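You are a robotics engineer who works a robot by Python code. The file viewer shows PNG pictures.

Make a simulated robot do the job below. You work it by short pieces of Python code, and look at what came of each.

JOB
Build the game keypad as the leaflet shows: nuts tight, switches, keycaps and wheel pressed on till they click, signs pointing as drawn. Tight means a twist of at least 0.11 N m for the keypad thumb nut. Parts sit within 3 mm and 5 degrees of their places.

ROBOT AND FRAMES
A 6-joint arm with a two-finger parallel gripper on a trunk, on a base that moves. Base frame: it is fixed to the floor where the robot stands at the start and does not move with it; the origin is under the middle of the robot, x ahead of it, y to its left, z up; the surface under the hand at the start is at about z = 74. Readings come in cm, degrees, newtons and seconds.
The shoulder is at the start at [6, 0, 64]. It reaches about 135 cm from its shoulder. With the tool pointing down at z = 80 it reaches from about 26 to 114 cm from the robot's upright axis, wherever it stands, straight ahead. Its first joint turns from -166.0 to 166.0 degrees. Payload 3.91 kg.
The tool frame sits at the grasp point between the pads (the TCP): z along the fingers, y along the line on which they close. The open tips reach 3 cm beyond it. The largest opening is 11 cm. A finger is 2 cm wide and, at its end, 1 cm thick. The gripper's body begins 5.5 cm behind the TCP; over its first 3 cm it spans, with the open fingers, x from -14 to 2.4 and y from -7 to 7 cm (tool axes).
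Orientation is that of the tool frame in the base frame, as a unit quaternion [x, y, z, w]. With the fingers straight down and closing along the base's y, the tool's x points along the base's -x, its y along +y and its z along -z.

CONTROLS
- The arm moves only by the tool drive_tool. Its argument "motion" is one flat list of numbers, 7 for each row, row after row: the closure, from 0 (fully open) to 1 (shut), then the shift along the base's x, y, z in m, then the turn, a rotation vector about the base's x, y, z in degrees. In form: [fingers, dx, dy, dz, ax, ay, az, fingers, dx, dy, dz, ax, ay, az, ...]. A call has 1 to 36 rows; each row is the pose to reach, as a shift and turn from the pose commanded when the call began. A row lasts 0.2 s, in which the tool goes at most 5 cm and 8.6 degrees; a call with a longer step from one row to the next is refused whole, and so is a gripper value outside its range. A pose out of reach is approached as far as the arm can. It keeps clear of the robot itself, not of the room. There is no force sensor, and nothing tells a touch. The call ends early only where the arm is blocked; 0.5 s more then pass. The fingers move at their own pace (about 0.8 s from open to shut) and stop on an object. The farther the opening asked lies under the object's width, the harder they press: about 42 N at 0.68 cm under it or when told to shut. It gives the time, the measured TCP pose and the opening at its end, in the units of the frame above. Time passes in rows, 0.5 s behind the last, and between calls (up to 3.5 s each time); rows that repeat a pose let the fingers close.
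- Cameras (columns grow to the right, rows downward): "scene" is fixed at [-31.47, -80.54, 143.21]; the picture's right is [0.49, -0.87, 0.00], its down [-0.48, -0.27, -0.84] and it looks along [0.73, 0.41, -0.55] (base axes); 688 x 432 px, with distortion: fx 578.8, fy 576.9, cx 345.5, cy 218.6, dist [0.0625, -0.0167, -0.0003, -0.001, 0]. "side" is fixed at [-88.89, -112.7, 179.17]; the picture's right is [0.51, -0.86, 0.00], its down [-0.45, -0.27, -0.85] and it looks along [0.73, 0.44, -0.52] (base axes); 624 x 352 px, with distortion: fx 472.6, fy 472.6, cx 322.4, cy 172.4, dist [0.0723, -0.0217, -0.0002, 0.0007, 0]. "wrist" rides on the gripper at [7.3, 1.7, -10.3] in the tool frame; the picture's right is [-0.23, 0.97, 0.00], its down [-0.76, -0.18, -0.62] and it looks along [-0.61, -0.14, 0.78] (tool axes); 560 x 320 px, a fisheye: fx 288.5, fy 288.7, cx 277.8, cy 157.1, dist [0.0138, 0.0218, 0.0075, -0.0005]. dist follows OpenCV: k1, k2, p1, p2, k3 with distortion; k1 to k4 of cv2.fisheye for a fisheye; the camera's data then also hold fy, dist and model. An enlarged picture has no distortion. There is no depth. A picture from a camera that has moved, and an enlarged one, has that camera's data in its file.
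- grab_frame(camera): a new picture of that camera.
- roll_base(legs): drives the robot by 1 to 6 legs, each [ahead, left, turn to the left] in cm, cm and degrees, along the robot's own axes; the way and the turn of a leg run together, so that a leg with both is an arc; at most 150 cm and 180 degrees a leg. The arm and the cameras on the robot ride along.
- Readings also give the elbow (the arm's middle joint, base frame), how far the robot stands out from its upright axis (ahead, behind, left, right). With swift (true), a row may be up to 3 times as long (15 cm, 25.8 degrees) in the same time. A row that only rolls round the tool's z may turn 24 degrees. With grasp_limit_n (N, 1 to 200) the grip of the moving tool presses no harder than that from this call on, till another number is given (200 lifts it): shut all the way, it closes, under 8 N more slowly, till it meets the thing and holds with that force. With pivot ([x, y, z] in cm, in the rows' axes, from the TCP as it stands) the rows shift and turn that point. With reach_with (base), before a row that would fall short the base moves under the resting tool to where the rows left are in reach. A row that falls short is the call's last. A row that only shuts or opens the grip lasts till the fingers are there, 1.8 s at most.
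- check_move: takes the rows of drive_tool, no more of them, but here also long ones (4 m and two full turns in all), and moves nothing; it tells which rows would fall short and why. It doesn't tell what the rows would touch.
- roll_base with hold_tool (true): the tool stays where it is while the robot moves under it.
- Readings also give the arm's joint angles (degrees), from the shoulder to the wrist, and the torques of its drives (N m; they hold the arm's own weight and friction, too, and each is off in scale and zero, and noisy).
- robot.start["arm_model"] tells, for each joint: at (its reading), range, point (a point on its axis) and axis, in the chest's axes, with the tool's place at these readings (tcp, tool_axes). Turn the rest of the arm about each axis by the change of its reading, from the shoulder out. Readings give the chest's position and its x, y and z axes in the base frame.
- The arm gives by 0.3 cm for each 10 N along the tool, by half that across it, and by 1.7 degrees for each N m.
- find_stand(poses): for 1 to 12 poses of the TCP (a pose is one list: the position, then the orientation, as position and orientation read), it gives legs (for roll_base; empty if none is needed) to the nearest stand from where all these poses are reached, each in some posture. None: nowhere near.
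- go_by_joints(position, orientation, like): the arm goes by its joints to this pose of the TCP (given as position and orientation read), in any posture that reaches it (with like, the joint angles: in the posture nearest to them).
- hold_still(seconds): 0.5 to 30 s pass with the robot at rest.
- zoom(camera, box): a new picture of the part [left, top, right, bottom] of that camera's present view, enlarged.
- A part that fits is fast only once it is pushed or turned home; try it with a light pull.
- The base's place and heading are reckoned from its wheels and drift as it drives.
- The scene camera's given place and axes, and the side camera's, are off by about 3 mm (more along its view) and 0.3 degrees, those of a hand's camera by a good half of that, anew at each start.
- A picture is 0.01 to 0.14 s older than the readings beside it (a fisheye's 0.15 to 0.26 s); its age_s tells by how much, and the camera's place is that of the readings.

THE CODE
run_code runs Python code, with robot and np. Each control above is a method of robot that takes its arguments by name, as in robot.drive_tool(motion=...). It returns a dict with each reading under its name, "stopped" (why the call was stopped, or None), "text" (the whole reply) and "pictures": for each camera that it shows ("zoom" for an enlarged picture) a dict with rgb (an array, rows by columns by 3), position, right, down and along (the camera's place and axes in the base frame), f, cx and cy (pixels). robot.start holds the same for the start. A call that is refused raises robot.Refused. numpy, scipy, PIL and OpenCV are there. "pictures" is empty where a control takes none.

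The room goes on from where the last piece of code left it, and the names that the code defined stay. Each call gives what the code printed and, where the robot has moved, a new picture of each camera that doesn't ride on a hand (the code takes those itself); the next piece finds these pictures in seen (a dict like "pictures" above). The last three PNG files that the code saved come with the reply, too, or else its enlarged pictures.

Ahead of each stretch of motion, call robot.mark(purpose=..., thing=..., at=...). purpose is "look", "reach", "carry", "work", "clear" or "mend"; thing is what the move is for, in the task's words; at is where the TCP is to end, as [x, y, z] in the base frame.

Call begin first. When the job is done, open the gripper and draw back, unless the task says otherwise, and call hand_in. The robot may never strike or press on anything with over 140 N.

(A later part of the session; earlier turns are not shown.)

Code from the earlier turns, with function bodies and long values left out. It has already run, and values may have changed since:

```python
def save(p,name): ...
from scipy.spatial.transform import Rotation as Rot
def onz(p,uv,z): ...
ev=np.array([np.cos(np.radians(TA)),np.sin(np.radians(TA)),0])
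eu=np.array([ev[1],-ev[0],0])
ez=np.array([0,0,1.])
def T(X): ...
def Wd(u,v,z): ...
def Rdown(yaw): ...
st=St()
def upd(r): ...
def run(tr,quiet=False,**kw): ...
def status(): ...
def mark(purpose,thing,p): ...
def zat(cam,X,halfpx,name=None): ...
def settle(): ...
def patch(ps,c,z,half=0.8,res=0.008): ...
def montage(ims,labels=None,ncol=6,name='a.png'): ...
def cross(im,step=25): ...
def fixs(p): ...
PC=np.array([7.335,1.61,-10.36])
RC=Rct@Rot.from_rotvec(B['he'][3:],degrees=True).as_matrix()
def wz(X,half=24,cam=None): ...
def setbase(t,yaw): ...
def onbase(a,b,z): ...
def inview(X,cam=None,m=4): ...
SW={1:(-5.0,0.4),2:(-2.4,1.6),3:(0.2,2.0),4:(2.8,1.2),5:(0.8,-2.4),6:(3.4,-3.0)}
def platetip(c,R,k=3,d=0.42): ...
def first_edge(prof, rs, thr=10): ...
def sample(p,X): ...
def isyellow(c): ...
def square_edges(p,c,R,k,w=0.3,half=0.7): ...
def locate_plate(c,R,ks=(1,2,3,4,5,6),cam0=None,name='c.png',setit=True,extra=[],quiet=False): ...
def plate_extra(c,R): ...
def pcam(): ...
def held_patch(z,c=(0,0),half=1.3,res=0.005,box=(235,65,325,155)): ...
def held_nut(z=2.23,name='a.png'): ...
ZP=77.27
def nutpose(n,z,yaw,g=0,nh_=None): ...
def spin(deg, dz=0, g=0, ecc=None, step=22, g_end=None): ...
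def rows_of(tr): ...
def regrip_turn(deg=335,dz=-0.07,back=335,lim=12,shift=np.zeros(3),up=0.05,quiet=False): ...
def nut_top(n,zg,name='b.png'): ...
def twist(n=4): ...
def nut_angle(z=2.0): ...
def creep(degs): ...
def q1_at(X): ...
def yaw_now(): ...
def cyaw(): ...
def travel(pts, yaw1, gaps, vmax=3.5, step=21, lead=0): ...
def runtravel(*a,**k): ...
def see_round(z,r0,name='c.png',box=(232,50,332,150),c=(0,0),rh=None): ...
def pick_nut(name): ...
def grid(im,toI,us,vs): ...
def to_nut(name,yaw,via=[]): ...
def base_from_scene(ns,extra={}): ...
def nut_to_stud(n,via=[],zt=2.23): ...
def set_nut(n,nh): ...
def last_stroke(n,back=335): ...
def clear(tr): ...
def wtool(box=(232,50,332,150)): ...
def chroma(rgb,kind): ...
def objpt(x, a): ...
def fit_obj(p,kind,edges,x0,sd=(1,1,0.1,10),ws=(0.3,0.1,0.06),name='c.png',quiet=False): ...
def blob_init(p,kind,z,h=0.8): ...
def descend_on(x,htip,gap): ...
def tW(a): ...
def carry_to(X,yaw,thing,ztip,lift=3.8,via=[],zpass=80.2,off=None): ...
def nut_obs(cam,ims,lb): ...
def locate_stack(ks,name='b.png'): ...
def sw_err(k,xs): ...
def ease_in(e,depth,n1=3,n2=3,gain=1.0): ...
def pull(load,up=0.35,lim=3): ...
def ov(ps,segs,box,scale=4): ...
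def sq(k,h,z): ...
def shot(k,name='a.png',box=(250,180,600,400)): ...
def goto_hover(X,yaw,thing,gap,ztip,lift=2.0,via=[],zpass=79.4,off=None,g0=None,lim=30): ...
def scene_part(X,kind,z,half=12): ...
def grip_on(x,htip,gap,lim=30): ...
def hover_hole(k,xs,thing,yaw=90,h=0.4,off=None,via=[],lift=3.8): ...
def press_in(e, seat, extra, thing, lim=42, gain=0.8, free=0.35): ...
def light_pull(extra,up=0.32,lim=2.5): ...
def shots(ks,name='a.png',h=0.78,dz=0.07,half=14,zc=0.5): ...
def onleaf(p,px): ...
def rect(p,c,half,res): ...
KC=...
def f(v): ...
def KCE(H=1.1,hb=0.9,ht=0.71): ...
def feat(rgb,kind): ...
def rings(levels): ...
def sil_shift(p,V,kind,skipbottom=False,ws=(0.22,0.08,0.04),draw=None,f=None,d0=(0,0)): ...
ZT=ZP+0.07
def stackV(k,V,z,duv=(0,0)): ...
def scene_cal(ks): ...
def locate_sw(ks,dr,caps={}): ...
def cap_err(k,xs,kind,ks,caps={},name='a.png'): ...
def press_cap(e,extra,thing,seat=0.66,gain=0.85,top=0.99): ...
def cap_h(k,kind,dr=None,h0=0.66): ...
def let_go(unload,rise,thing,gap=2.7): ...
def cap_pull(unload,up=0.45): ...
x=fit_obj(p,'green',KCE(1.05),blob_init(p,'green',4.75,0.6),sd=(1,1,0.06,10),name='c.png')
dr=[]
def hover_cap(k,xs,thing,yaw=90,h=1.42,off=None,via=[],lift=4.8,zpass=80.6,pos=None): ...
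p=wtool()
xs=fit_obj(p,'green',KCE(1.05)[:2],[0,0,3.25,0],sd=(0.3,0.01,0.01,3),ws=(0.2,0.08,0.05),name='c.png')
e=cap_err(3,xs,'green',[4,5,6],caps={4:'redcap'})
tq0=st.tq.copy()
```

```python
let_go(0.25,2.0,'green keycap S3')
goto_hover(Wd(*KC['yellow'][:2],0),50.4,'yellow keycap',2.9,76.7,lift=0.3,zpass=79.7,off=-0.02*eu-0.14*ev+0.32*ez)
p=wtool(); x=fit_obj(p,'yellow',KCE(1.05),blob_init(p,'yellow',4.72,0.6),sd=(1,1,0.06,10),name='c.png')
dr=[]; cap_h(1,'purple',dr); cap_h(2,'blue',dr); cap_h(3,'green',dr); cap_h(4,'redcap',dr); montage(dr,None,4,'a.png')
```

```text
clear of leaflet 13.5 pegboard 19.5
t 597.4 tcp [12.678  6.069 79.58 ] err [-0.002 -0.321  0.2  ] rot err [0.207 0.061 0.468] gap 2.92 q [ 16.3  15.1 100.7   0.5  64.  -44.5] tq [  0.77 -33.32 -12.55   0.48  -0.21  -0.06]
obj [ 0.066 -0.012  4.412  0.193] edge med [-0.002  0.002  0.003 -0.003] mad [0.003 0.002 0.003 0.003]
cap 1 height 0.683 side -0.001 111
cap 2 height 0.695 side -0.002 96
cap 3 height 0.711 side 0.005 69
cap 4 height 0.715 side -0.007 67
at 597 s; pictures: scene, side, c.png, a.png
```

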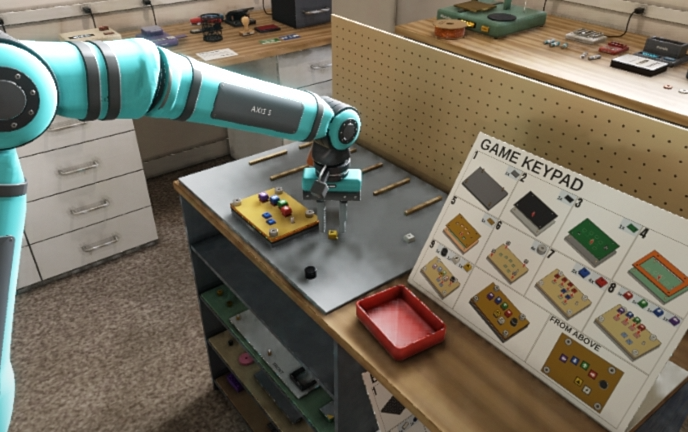

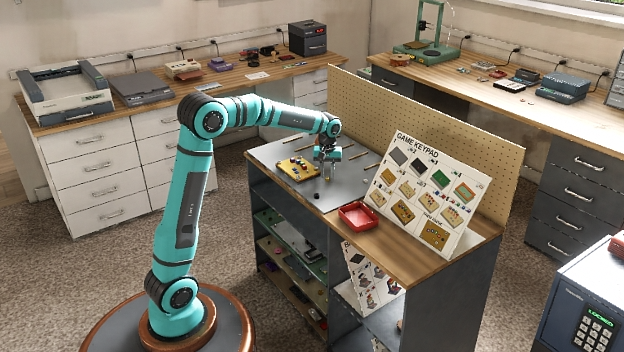

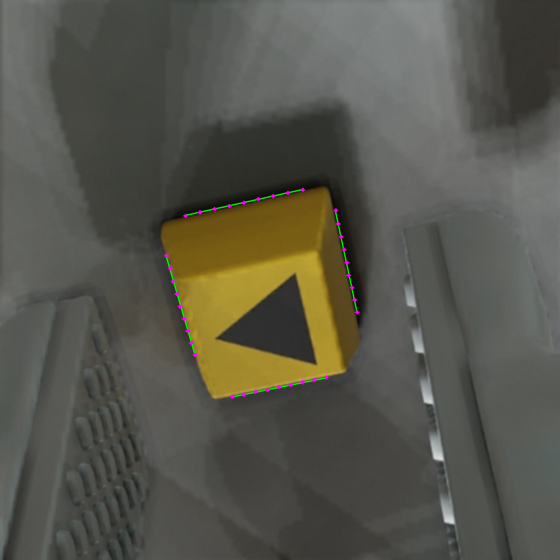

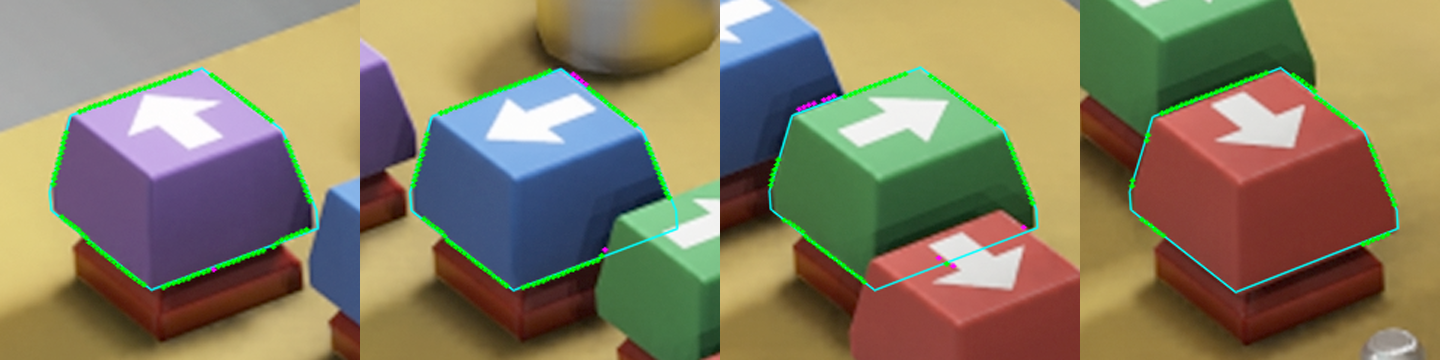

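```python
x=fit_obj(p,'yellow',KCE(1.05,0.912,0.72),[-0.05,0,4.66,0.2],sd=(1,1,0.01,10),ws=(0.1,0.06),name=None)
def to_cap(p,x,px,h=1.05):
    Y=np.array([np.ravel(onz(p,np.array(q,float),x[2]-h)) for q in px]); c,s=np.cos(np.radians(x[3])),np.sin(np.radians(x[3])); d=Y[:,:2]-x[:2]
    return np.c_[c*d[:,0]+s*d[:,1],-s*d[:,0]+c*d[:,1],np.full(len(Y),h)]
TRI=to_cap(p,x,[(216,338),(296,274),(316,364)]); print(TRI)
grip_on(x,0.17,2.9)
p=wtool(); xs=fit_obj(p,'yellow',KCE(1.05,0.912,0.72)[:2],[0,0,3.22,0],sd=(0.3,0.01,0.01,3),ws=(0.2,0.08,0.05),name='c.png'); xs[1]=0
assert 1.6<st.gap<1.8 and abs(xs[0])<0.3
hover_cap(5,xs,'yellow keycap S5',yaw=90,off=-0.04*eu-0.18*ev+0.33*ez,lift=5.2)
save(wtool(),'a.png'); shot(5,'b.png',box=(200,50,600,350))
```

```text
obj [-0.055 -0.039  4.651  0.27 ] edge med [ 0.004 -0.004  0.006 -0.006] mad [0.004 0.004 0.006 0.006]
[[-0.013 -0.506  1.05 ]
 [ 0.507  0.451  1.05 ]
 [-0.546  0.439  1.05 ]]
t 600.5 tcp [12.606  6.267 78.15 ] err [-0.056 -0.188  0.251] rot err [0.095 0.034 0.126] gap 1.72 q [ 16.2  15.7 101.4   0.3  62.6 -43.9] tq [  1.04 -33.41 -12.14   0.48  -0.27  -0.05]
obj [0.089 0.    3.219 0.159] edge med [ 0.001 -0.001] mad [0.001 0.002]
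clear of leaflet 13.6 pegboard 19.7
t 604.4 tcp [ 1.137 -2.234 81.83 ] err [ 0.029 -0.231  0.181] rot err [0.137 0.139 0.049] gap 1.72 q [  5.4   9.2 106.    0.3  64.6 -73.1] tq [  1.29 -27.94 -12.61   0.39  -0.14   0.05]
at 604 s; pictures: scene, side, c.png, a.png, b.png
```

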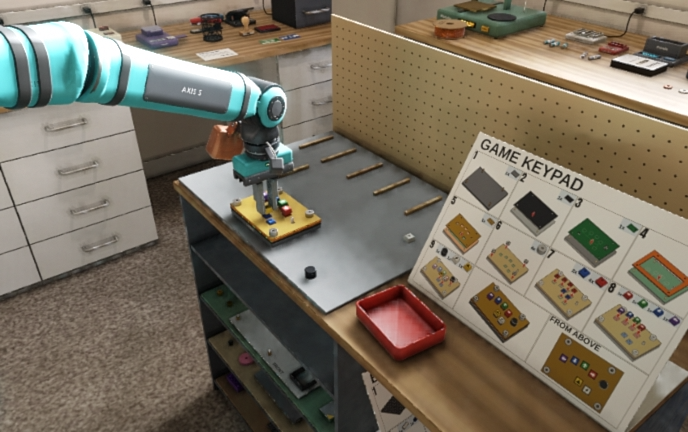

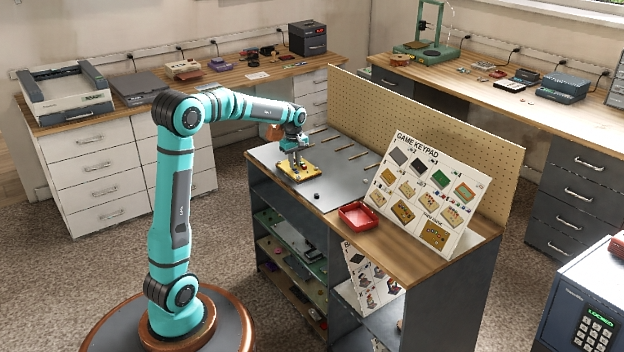

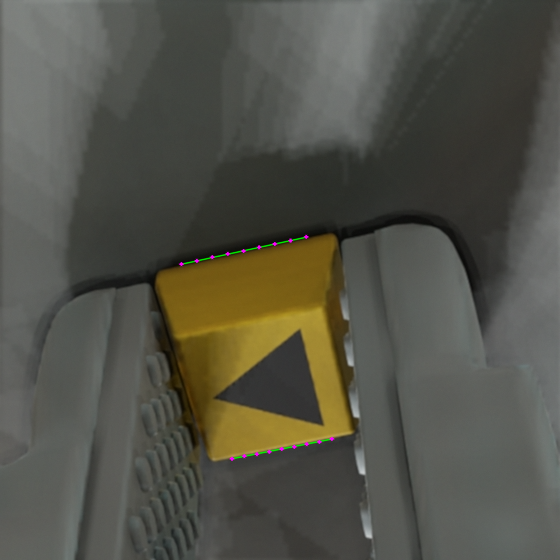

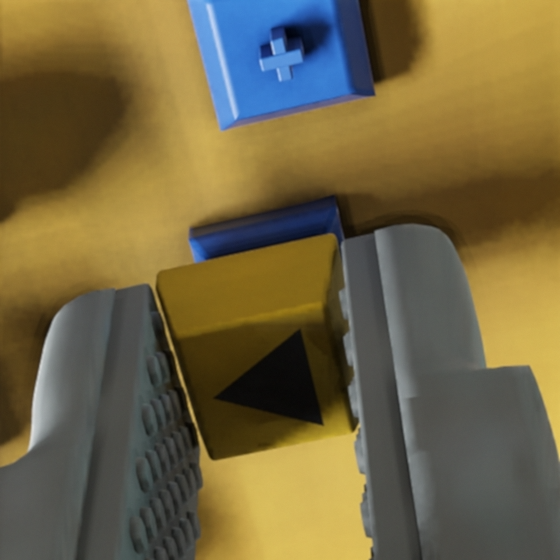

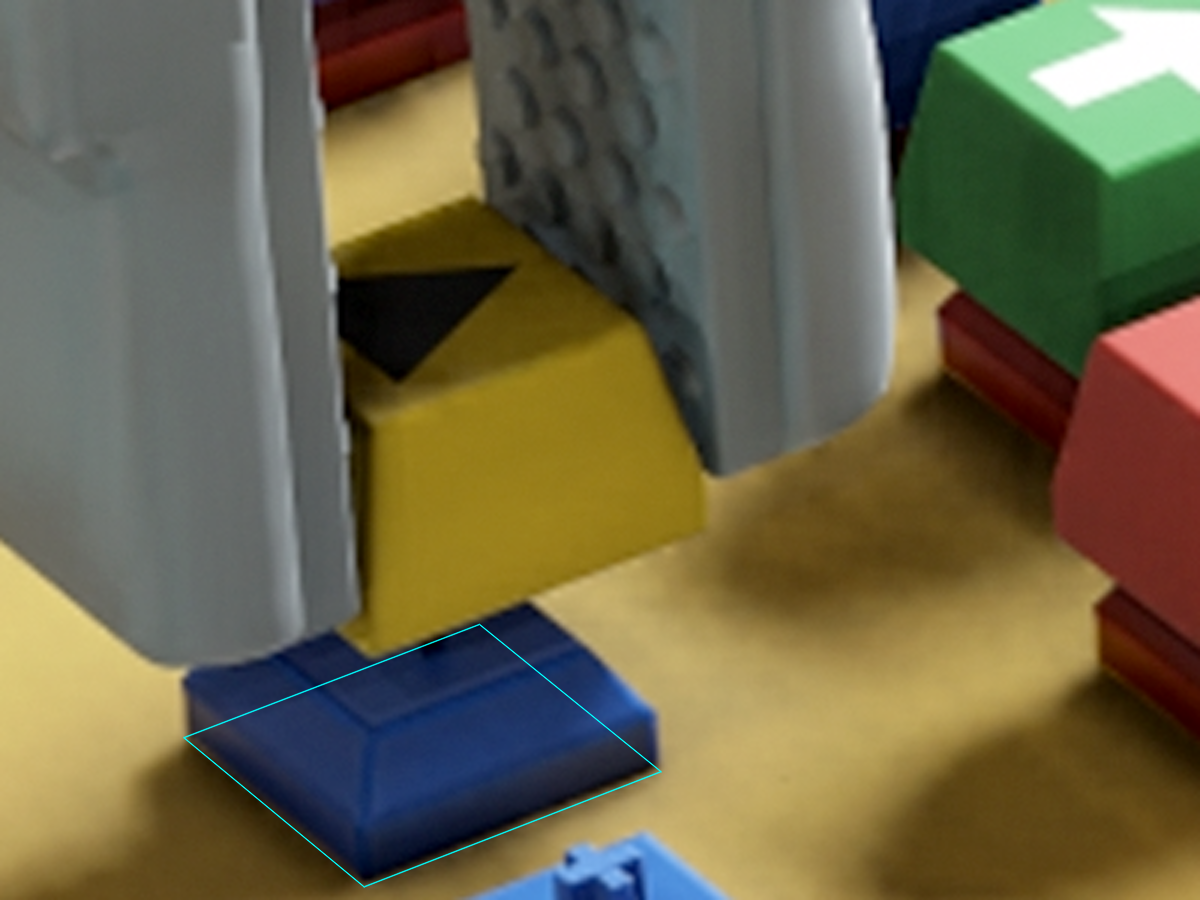

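```python
e=cap_err(5,xs,'yellow',[6,4,3],caps={4:'redcap',3:'green'})
```

```text
nuts 1 keys [6, 4, 3] res [0.051 0.012 0.034 0.007]
actual tcp [ 1.189 -2.029 81.918] off uvz [ 0.082 -0.026  0.269] rot off uvz [-0.36   0.022  0.18 ]
wrist only [0.107 0.14  1.359]
scene shift [-0.004  0.048] 69 22.9 dz 0.067 res [-0.002  0.001 -0.001]
cap bottom vs switch (z above plate) [0.067 0.152 1.281] rot [-0.244  0.268  0.18 ]
at 604 s; pictures: a.png
```

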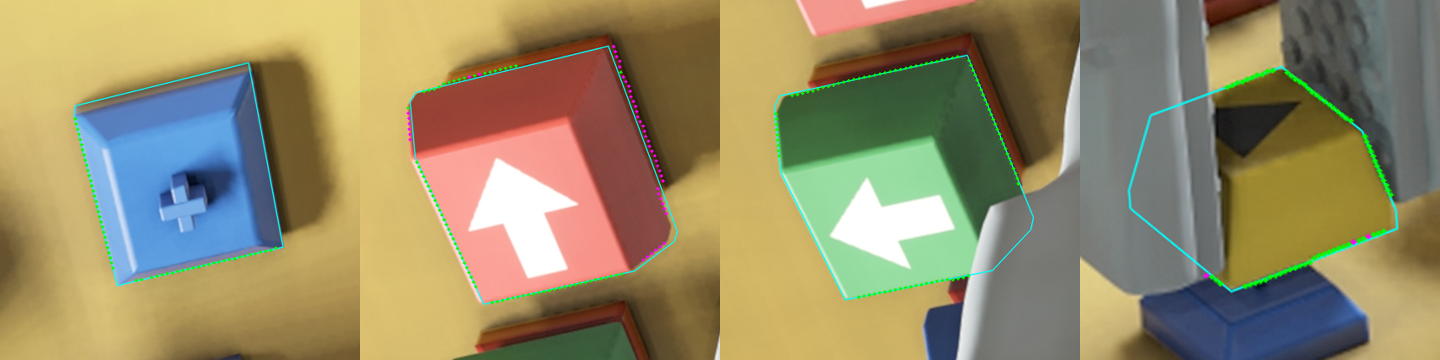

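```python
tq0=st.tq.copy()
press_cap(e,0.55,'yellow keycap S5',seat=0.68)
print('force',(st.tq[1]-tq0[1])/0.67,(st.tq[3]-tq0[3])/0.52)
cap_h(5,'yellow'); shot(5,'b.png',box=(200,50,600,350))
```

```text
t 606.5 tcp [ 1.01  -2.396 81.12 ] err [-0.041 -0.264  0.622] rot err [-0.054  0.012  0.048] gap 1.7 q [  5.3   9.3 106.7   0.3  63.6 -72.9] tq [  0.35 -22.56  -7.59   0.55   0.32  -0.04]
force 8.02985074626866 9.653846153846153
cap 5 height 0.675 side 0.026 56
at 606 s; pictures: scene, side, b.png
```

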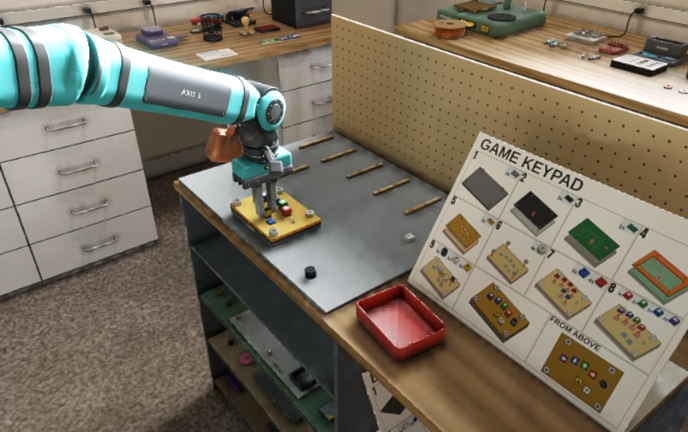

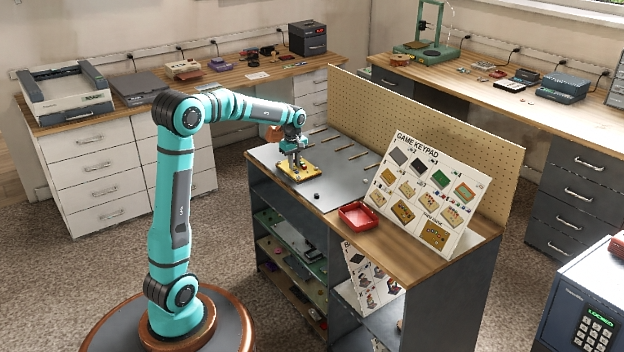

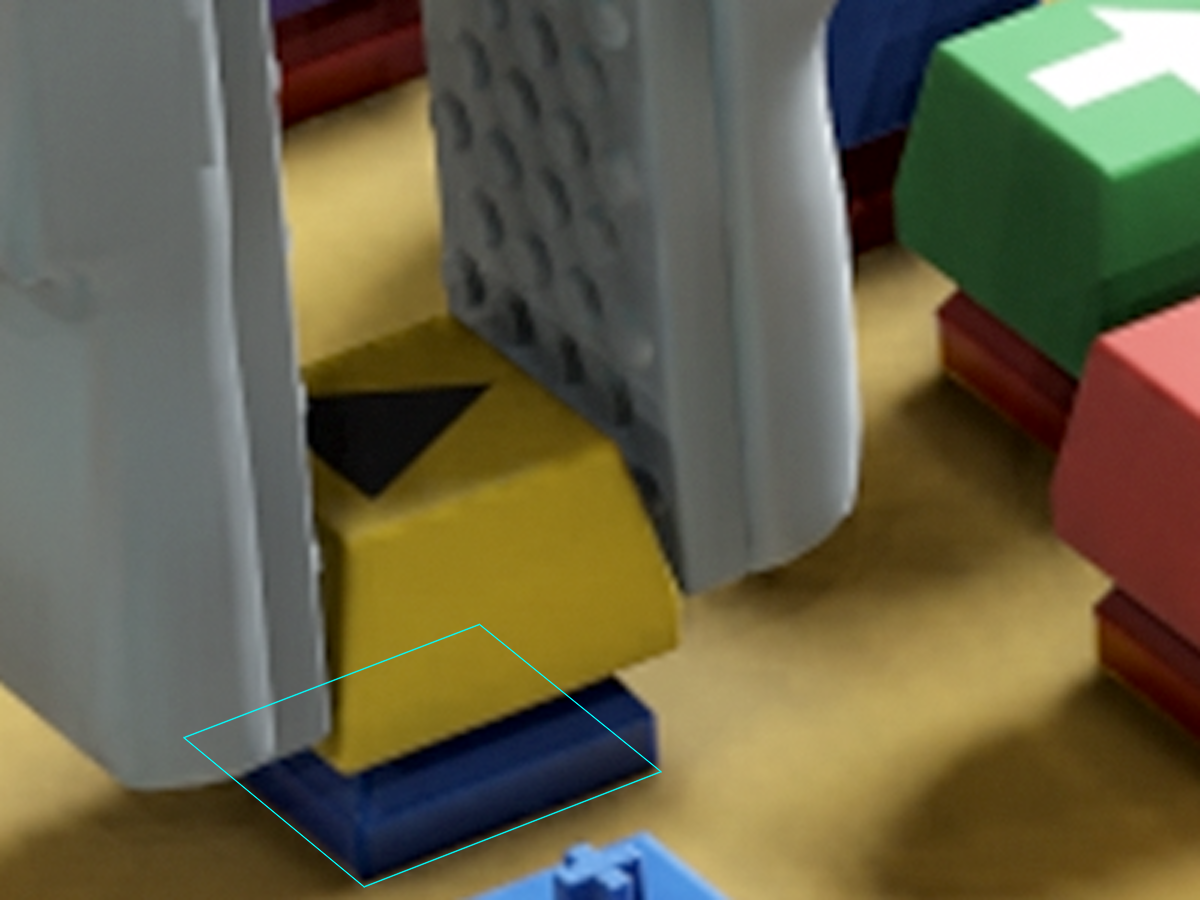

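```python
PC0,RC0=PC.copy(),RC.copy(); st.lean=0.0
def Ly(a): return Rot.from_euler('y',a,degrees=True).as_matrix()
def real_of(p,R,a): Rr=R@Ly(a); return p+3*R[:,2]-3*Rr[:,2],Rr
def set_lean(a):
    global PC,RC
    st.lean=a; t=np.array([0,0,3.]); PC=t+Ly(a)@(PC0-t); RC=Ly(a)@RC0
def realrows(tr): return [real_of(r[0],r[1],r[3] if len(r)>3 else st.lean)+(r[2],) for r in tr]
def real_motion(c):
    sp,sR=st.cp,st.cR; st.cp,st.cR=real_of(sp,sR,st.lean); m=rows_of(realrows(c)); st.cp,st.cR=sp,sR; return m
_upd0=upd if '_upd0' not in globals() else _upd0
def upd(r):
    _upd0(r); st.p,st.R=real_of(st.p,st.R,-st.lean)
def run(tr,quiet=False,**kw):
    for i in range(0,len(tr),36):
        c=tr[i:i+36]; r=robot.drive_tool(motion=real_motion(c),**kw)
        if len(c[-1])>3: set_lean(c[-1][3])
        upd(r); st.cp,st.cR,st.cg=c[-1][0].copy(),c[-1][1].copy(),c[-1][2]
        if r['stopped']:
            print('STOPPED',r['stopped'],r['text']); st.cp=st.p.copy(); st.cR=st.R.copy(); return r
    if not quiet: status()
    return r
_clear0=clear if '_clear0' not in globals() else _clear0
def clear(tr): _clear0(realrows(tr))
def hover_rows(X,yaw,gap,ztip,lean,lift=0.3,zpass=79.7,l0=0.0,l1=0.65):
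    tipnow=st.cp+st.off-3*ez; dirn=tipnow-X; dirn[2]=0; L=np.linalg.norm(dirn); dirn/=L
    pts=[tipnow+lift*ez,np.r_[X[:2],zpass]+min(1.2,L/4)*dirn,np.r_[X[:2],ztip]]
    tr=travel(pts,yaw,[gap]*3,step=7.5); n=len(tr)
    return [r+(st.lean+(lean-st.lean)*float(np.clip(((i+1)/n-l0)/(l1-l0),0,1)),) for i,r in enumerate(tr)]
sp=st.cp.copy(); st.cp=sp+2.25*ez
tr=hover_rows(Wd(*KC['white'][:2],0),84.8,2.9,76.75,12); st.cp=sp
clear(tr); clear([(tr[-1][0]-1.5*ez,)+tr[-1][1:]]); print(len(tr))
print(robot.check_move(motion=real_motion(tr+[(tr[-1][0]-1.5*ez,)+tr[-1][1:]]))['text'])
```

```text
clear of leaflet 1.7 pegboard 12.4
clear of leaflet 2.0 pegboard 12.4
16
every row is in reach
at 606 s; pictures: scene, side
```

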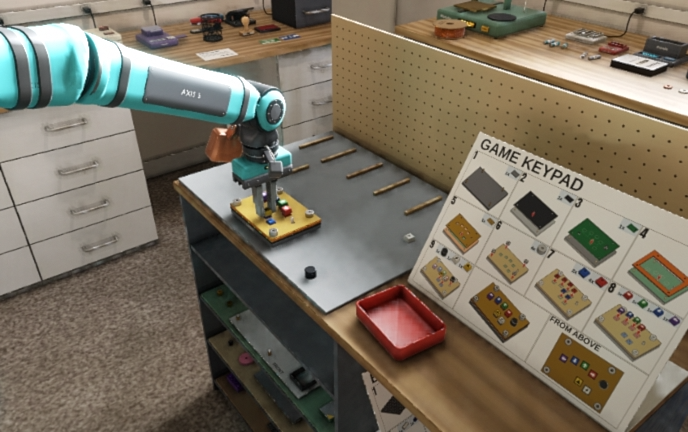

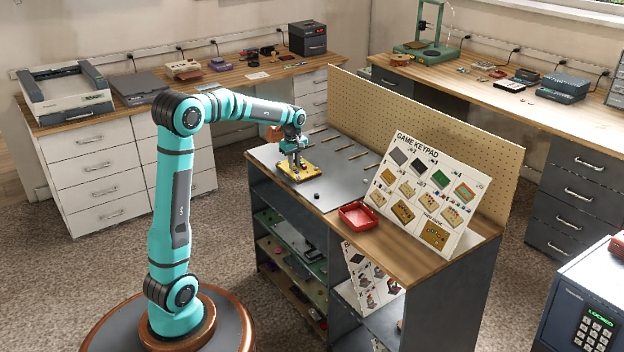

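```python
let_go(0.25,2.0,'yellow keycap S5',gap=2.55)
st.off=-0.02*eu-0.14*ev+0.3*ez
X=Wd(*KC['white'][:2],0); mark('reach','white keycap',np.r_[X[:2],78.2])
tr=hover_rows(X,84.8,2.9,76.75,12); clear(tr); run(tr,quiet=True); settle(); status()
p=wtool(); save(p,'b.png')
x=fit_obj(p,'lum',KCE(1.05),[0,0,4.72,0],sd=(1,1,0.02,10),name='c.png')
dr=[]; cap_h(1,'purple',dr); cap_h(2,'blue',dr); cap_h(3,'green',dr); cap_h(4,'redcap',dr); cap_h(5,'yellow',dr); montage(dr,None,3,'a.png')
```

```text
clear of leaflet 1.7 pegboard 12.3
t 612.5 tcp [23.253 17.676 79.873] err [ 0.013 -0.314  0.423] rot err [0.146 0.326 0.227] gap 2.89 q [ 21.2  25.7  85.1 -12.3  70.9 -79.1] tq [  1.26 -41.68 -13.16   0.13  -0.1    0.02]
obj [-0.08  -0.128  4.873  0.677] edge med [-0.001  0.    -0.001  0.001] mad [0.002 0.003 0.001 0.002]
cap 1 height 0.680 side -0.005 111
cap 2 height 0.693 side -0.005 96
cap 3 height 0.712 side 0.002 68
cap 4 height 0.717 side -0.013 57
cap 5 height 0.669 side 0.009 41
at 613 s; pictures: scene, side, b.png, c.png, a.png
```

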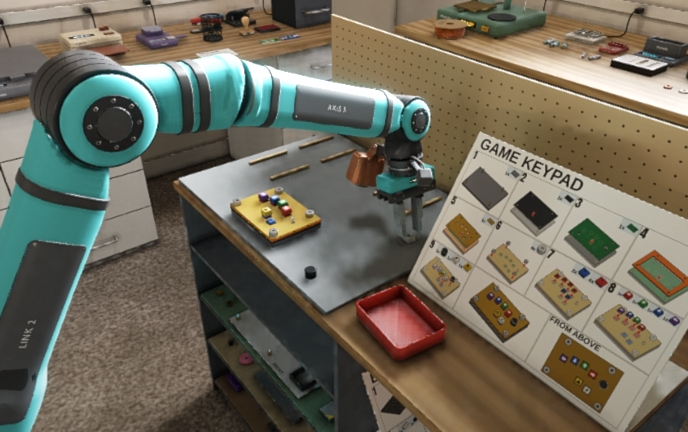

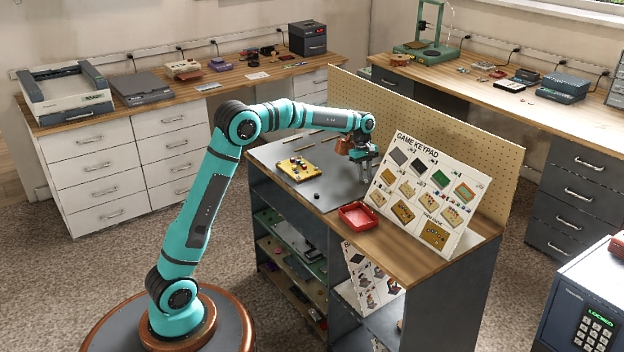

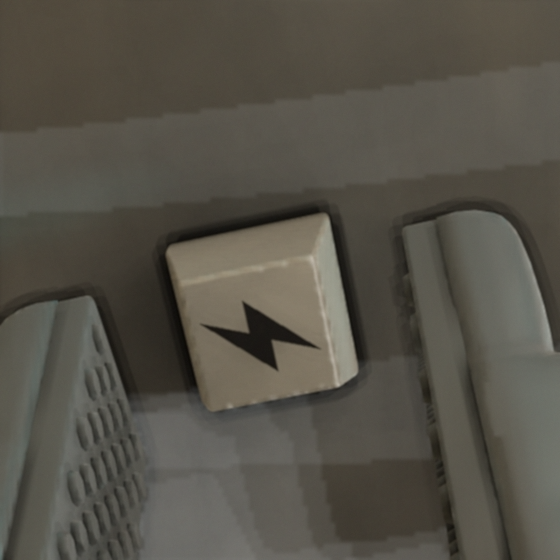

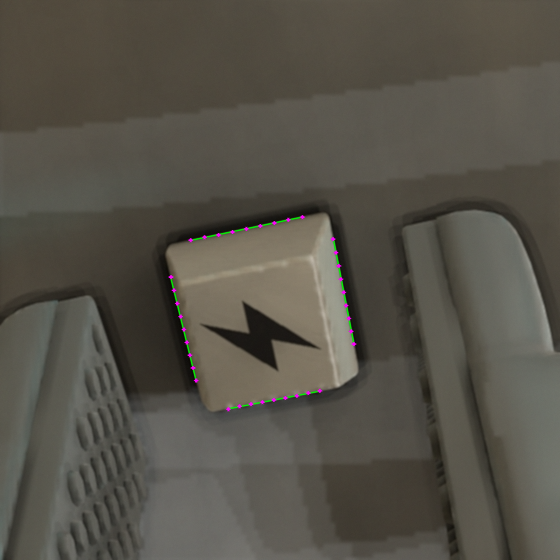

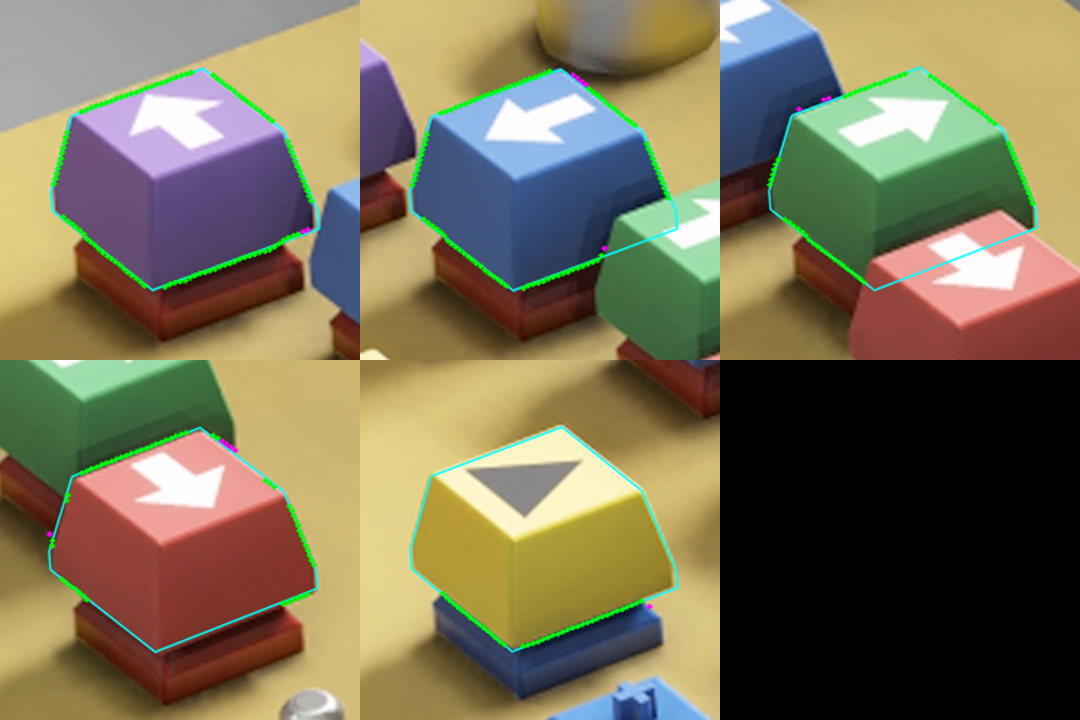

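```python
grip_on(x,0.28,2.9)
p=wtool(); xs=fit_obj(p,'lum',KCE(1.05)[:2],[0,0,3.3,0],sd=(0.3,0.01,0.01,3),ws=(0.2,0.08,0.05),name='c.png'); xs[1]=0
ps=fixs(zat('scene',Wd(*KC['white'][:2],75.6),9,'a.png'))
```

```text
t 615.0 tcp [23.048 17.84  78.133] err [-0.124 -0.285  0.275] rot err [0.06  0.084 0.002] gap 1.72 q [ 21.   26.4  85.8 -12.4  69.6 -77.9] tq [ -0.17 -38.54 -11.65   0.49  -0.35  -0.02]
obj [0.065 0.    3.292 0.088] edge med [ 0.01 -0.01] mad [0.01 0.01]
at 615 s; pictures: scene, side, c.png, a.png
```

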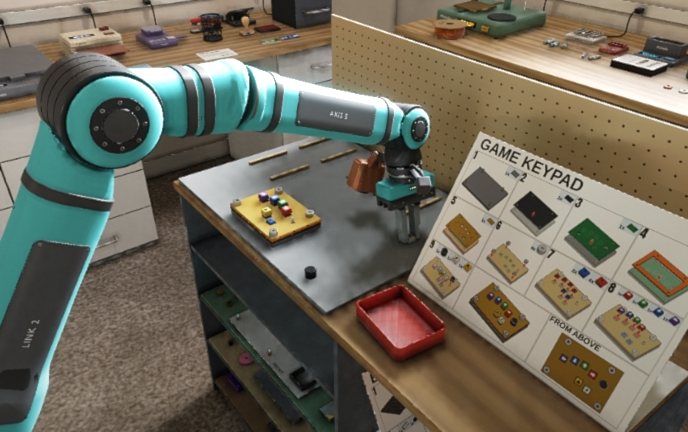

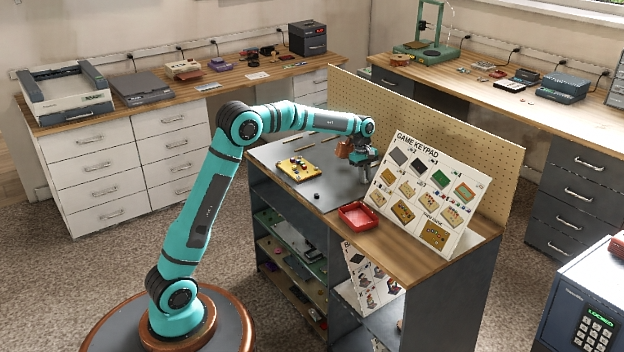

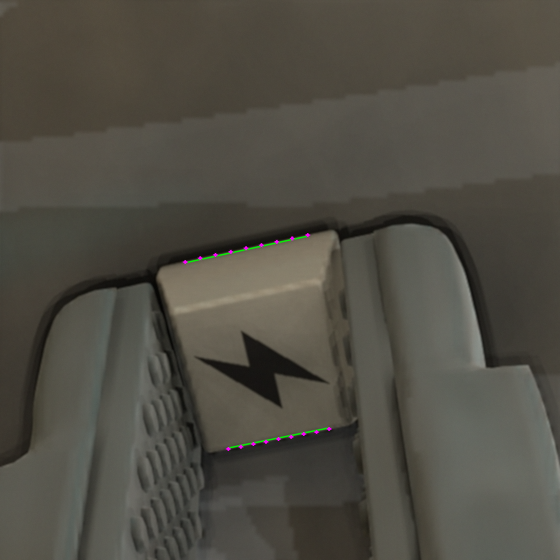

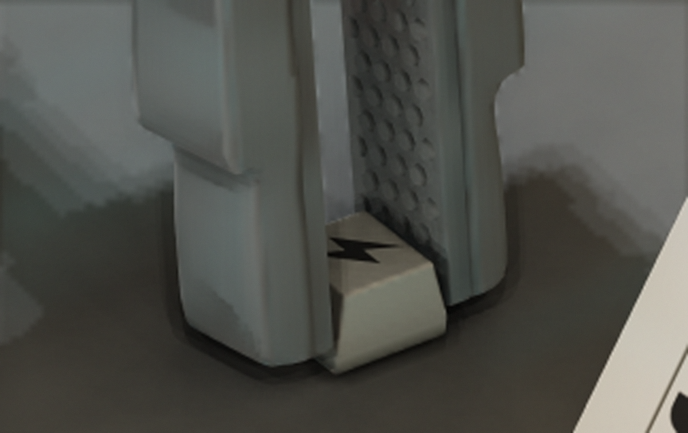

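```python
xs[2]=3.25
hover_cap(6,xs,'white keycap S6',yaw=90,off=0.02*eu-0.12*ev+0.32*ez,lift=5.2)
p=wtool(); save(p,'c.png')
e=cap_err(6,xs,'white',[4,3],caps={4:'redcap',3:'green'}); shot(6,'b.png',box=(200,50,600,350))
```

```text
clear of leaflet 1.7 pegboard 12.1
t 619.8 tcp [ 3.612 -2.841 81.973] err [-0.061 -0.188  0.283] rot err [ 0.065  0.226 -0.091] gap 1.72 q [  3.2   9.4 106.2 -11.9  68.7 -65.8] tq [  1.26 -28.04 -12.71   0.25  -0.09   0.03]
nuts 2 keys [4, 3] res [0.014 0.012 0.024 0.025]
actual tcp [ 3.625 -2.718 81.996] off uvz [-0.049 -0.065  0.306] rot off uvz [-0.224  0.015 -0.037]
wrist only [-0.084  0.049  1.406]
scene shift [ 0.005 -0.003] 38 5.2 dz -0.008 res [-0.001 -0.001 -0.002]
cap bottom vs switch (z above plate) [-0.081  0.05   1.41 ] rot [-0.108  0.261 -0.038]
at 620 s; pictures: scene, side, c.png, a.png, b.png
```

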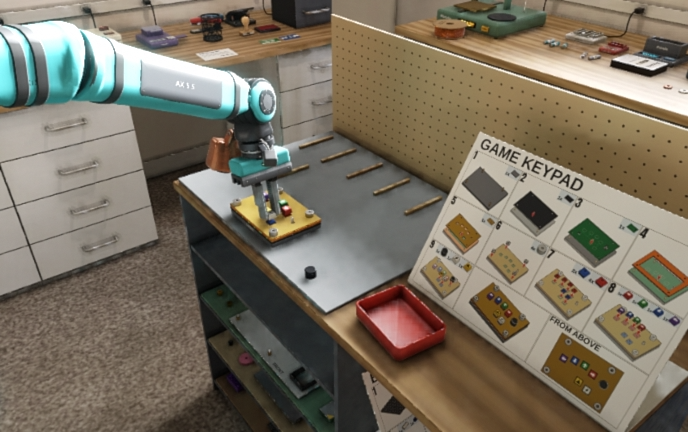

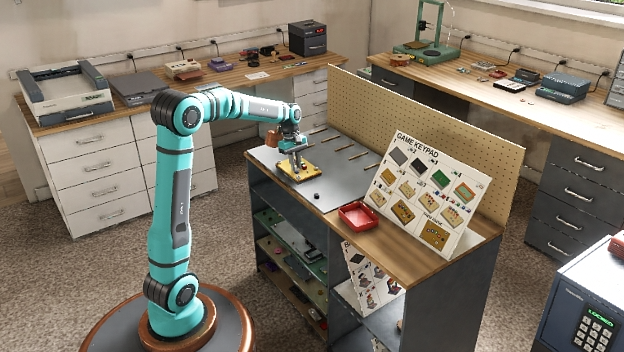

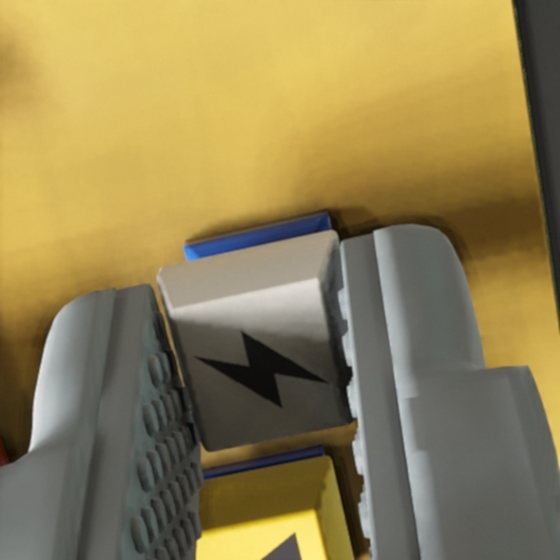

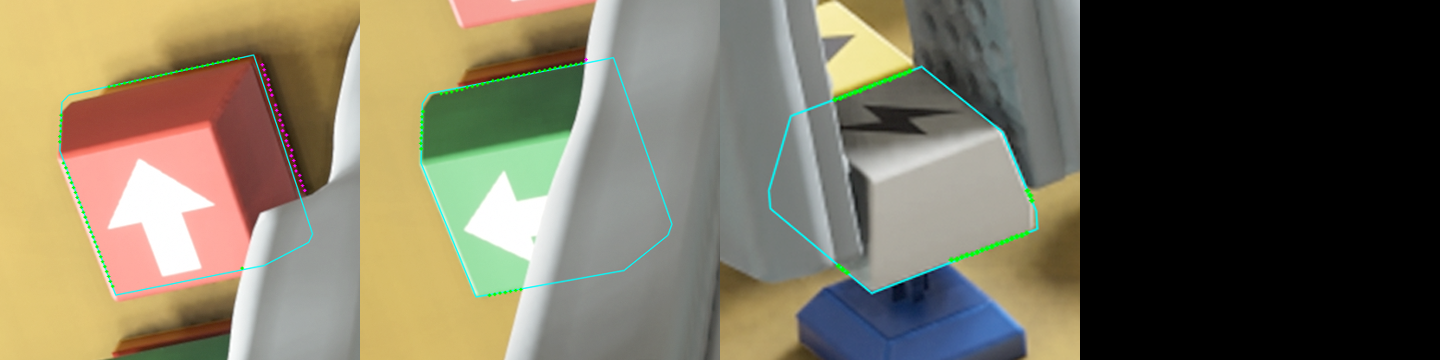

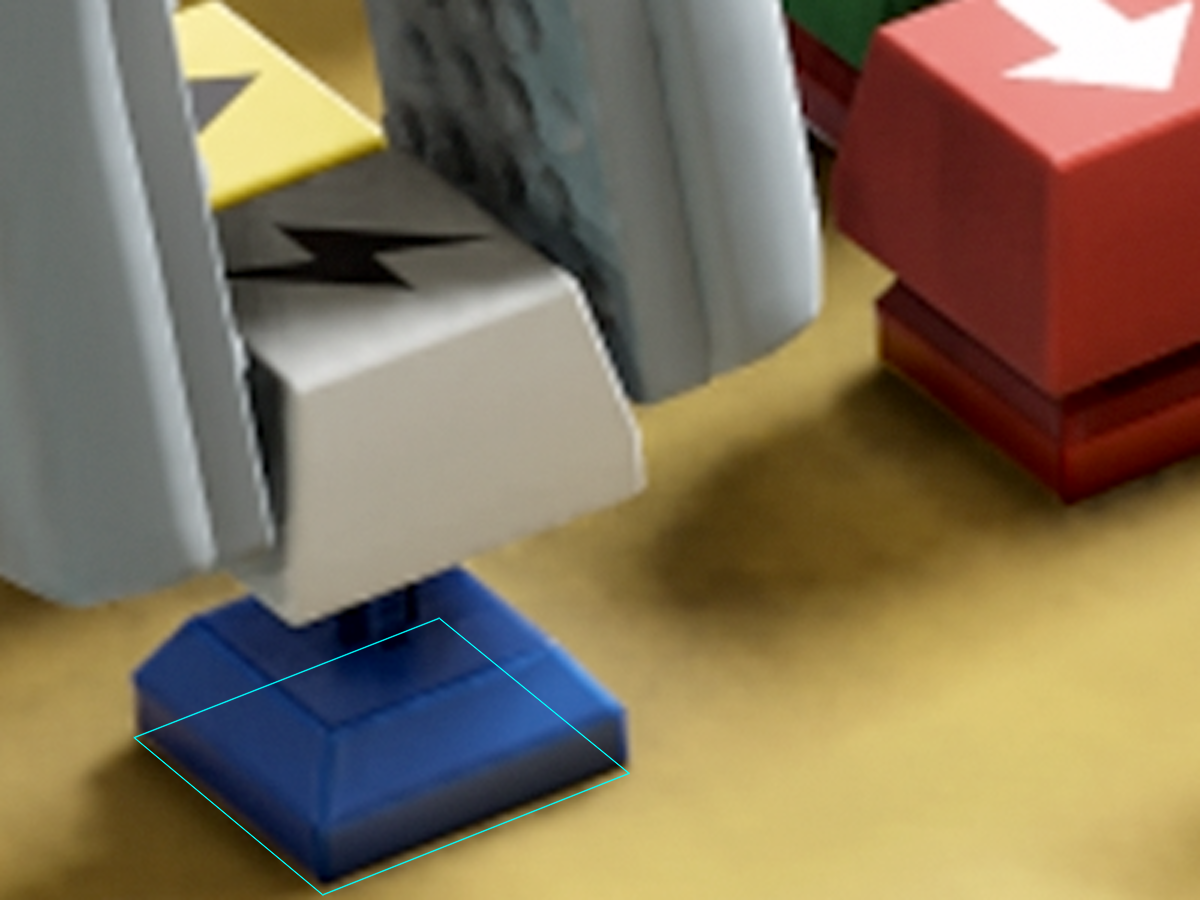

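```python
tq0=st.tq.copy()
press_cap(e,0.5,'white keycap S6',seat=0.68,gain=0.95)
print('force',(st.tq[1]-tq0[1])/0.67,(st.tq[3]-tq0[3])/0.52)
dr=[]; cap_h(6,'white',dr); montage(dr,None,1,'a.png'); shot(6,'b.png',box=(200,50,600,350))
```

```text
t 621.8 tcp [ 3.61  -3.016 81.164] err [-0.14  -0.315  0.704] rot err [-0.03   0.163 -0.081] gap 1.68 q [  3.2   9.7 106.8 -12.1  67.8 -65.5] tq [  0.71 -22.58  -9.17   0.63  -0.23  -0.04]
force 8.149253731343284 6.807692307692309
cap 6 height 0.718 side 0.026 23
at 622 s; pictures: scene, side, a.png, b.png
```

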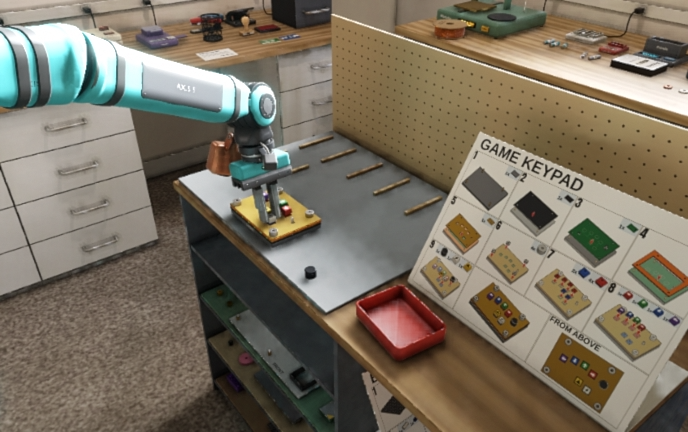

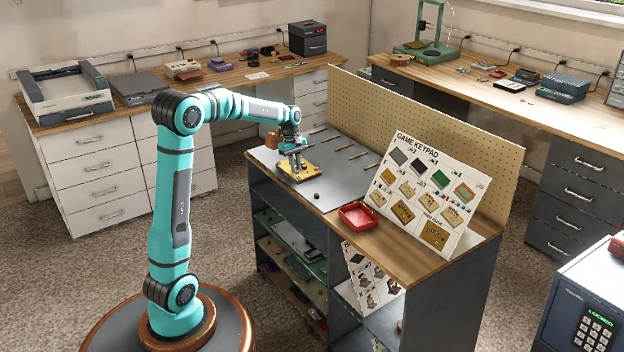

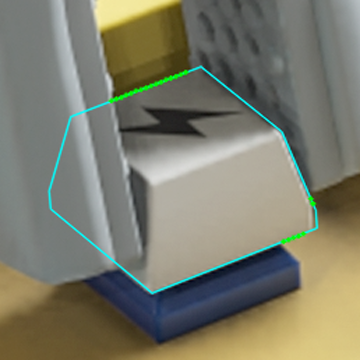

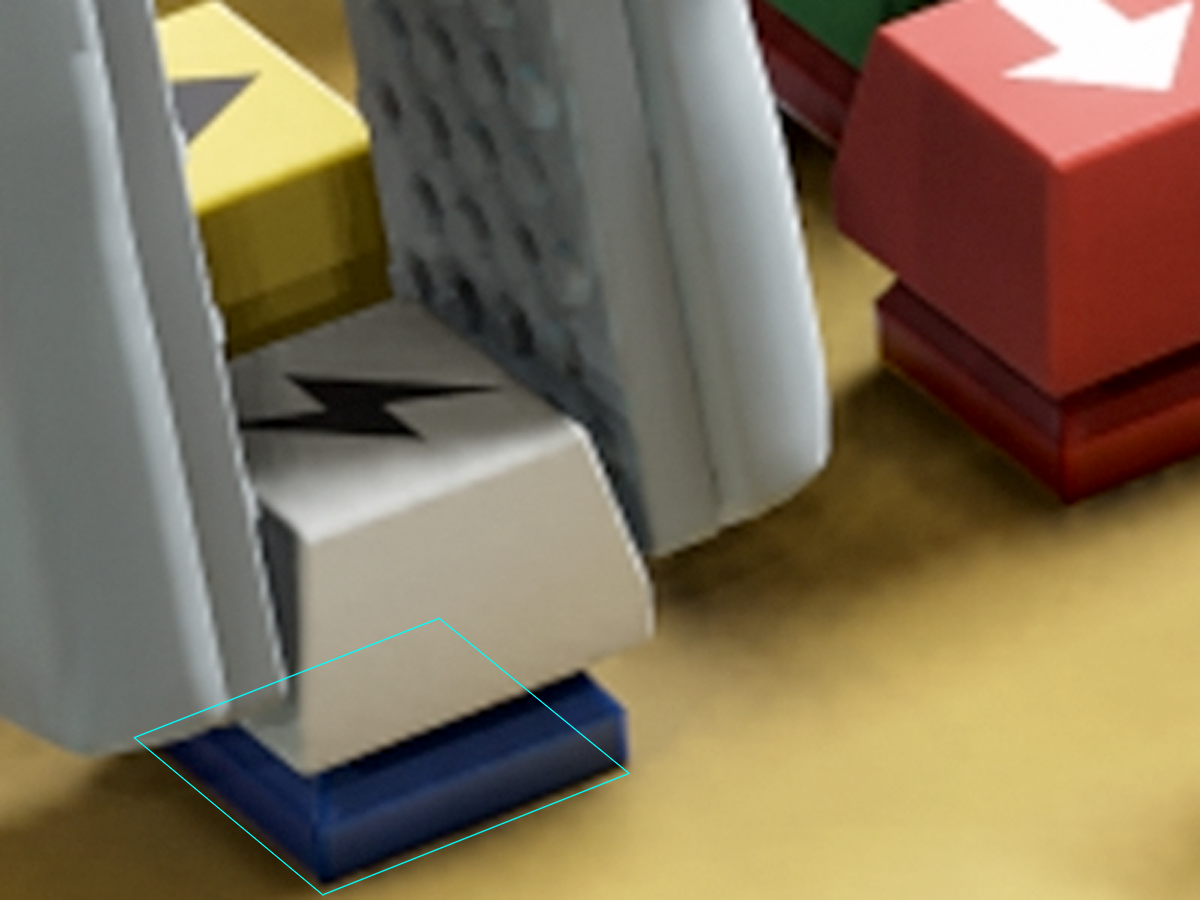

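```python
ps=fixs(zat('scene',Wd(20.5,-4.6,75.8),9,'a.png'))
im,toW,toI=patch(ps,Wd(20.5,-4.6,0),76.56,half=1.8,res=0.008)
ps2=fixs(zat('scene',onbase(6,0.6,78.0),9,'c.png'))
im2,toW2,toI2=patch(ps2,onbase(6,0.6,0),78.6,half=1.8,res=0.008)
montage([cross(np.clip(255*(im/255.)**0.5,0,255).astype(np.uint8),62),cross(im2,62)],None,2,'b.png')
```

```text
at 622 s; pictures: a.png, c.png, b.png
```

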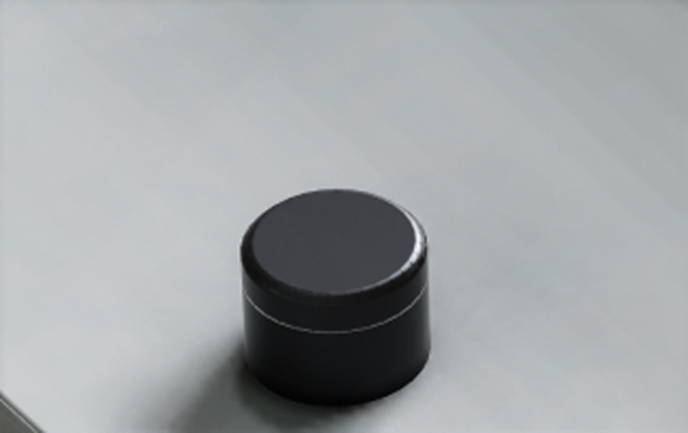

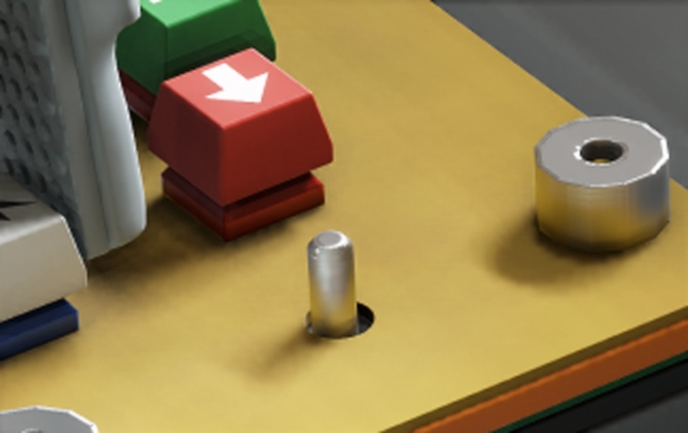

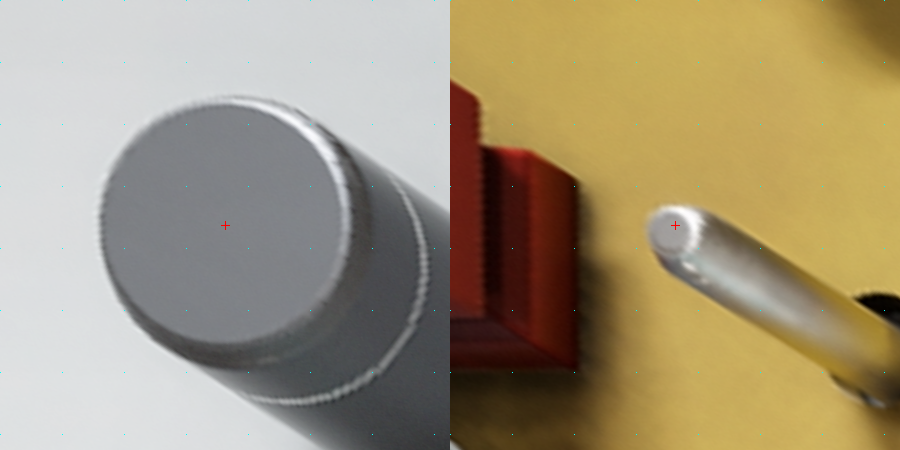

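```python
dr=[]; f,un,xx=locate_sw([4,3],dr,{4:'redcap',3:'green'}); cam=un(xx)
pw=wz(onbase(6,0.6,78.3),16,cam); imw,toWw,_=patch(pw,onbase(6,0.6,0),78.6,half=0.8,res=0.004)
ims,toWs,_=patch(ps2,onbase(6,0.6,0),78.6,half=0.8,res=0.004)
montage([cross(imw,25),cross(ims,25)],None,2,'b.png'); print(T(cam[0]),T(ps2['position']),T(onbase(6,0.6,78.6)))
```

```text
nuts 2 keys [4, 3] res [0.023 0.029 0.03  0.011]
[ 8.084 -4.327 92.78 ] [ 91.536 -51.511 143.065] [ 6.345  0.837 78.6  ]
at 622 s; pictures: b.png
```

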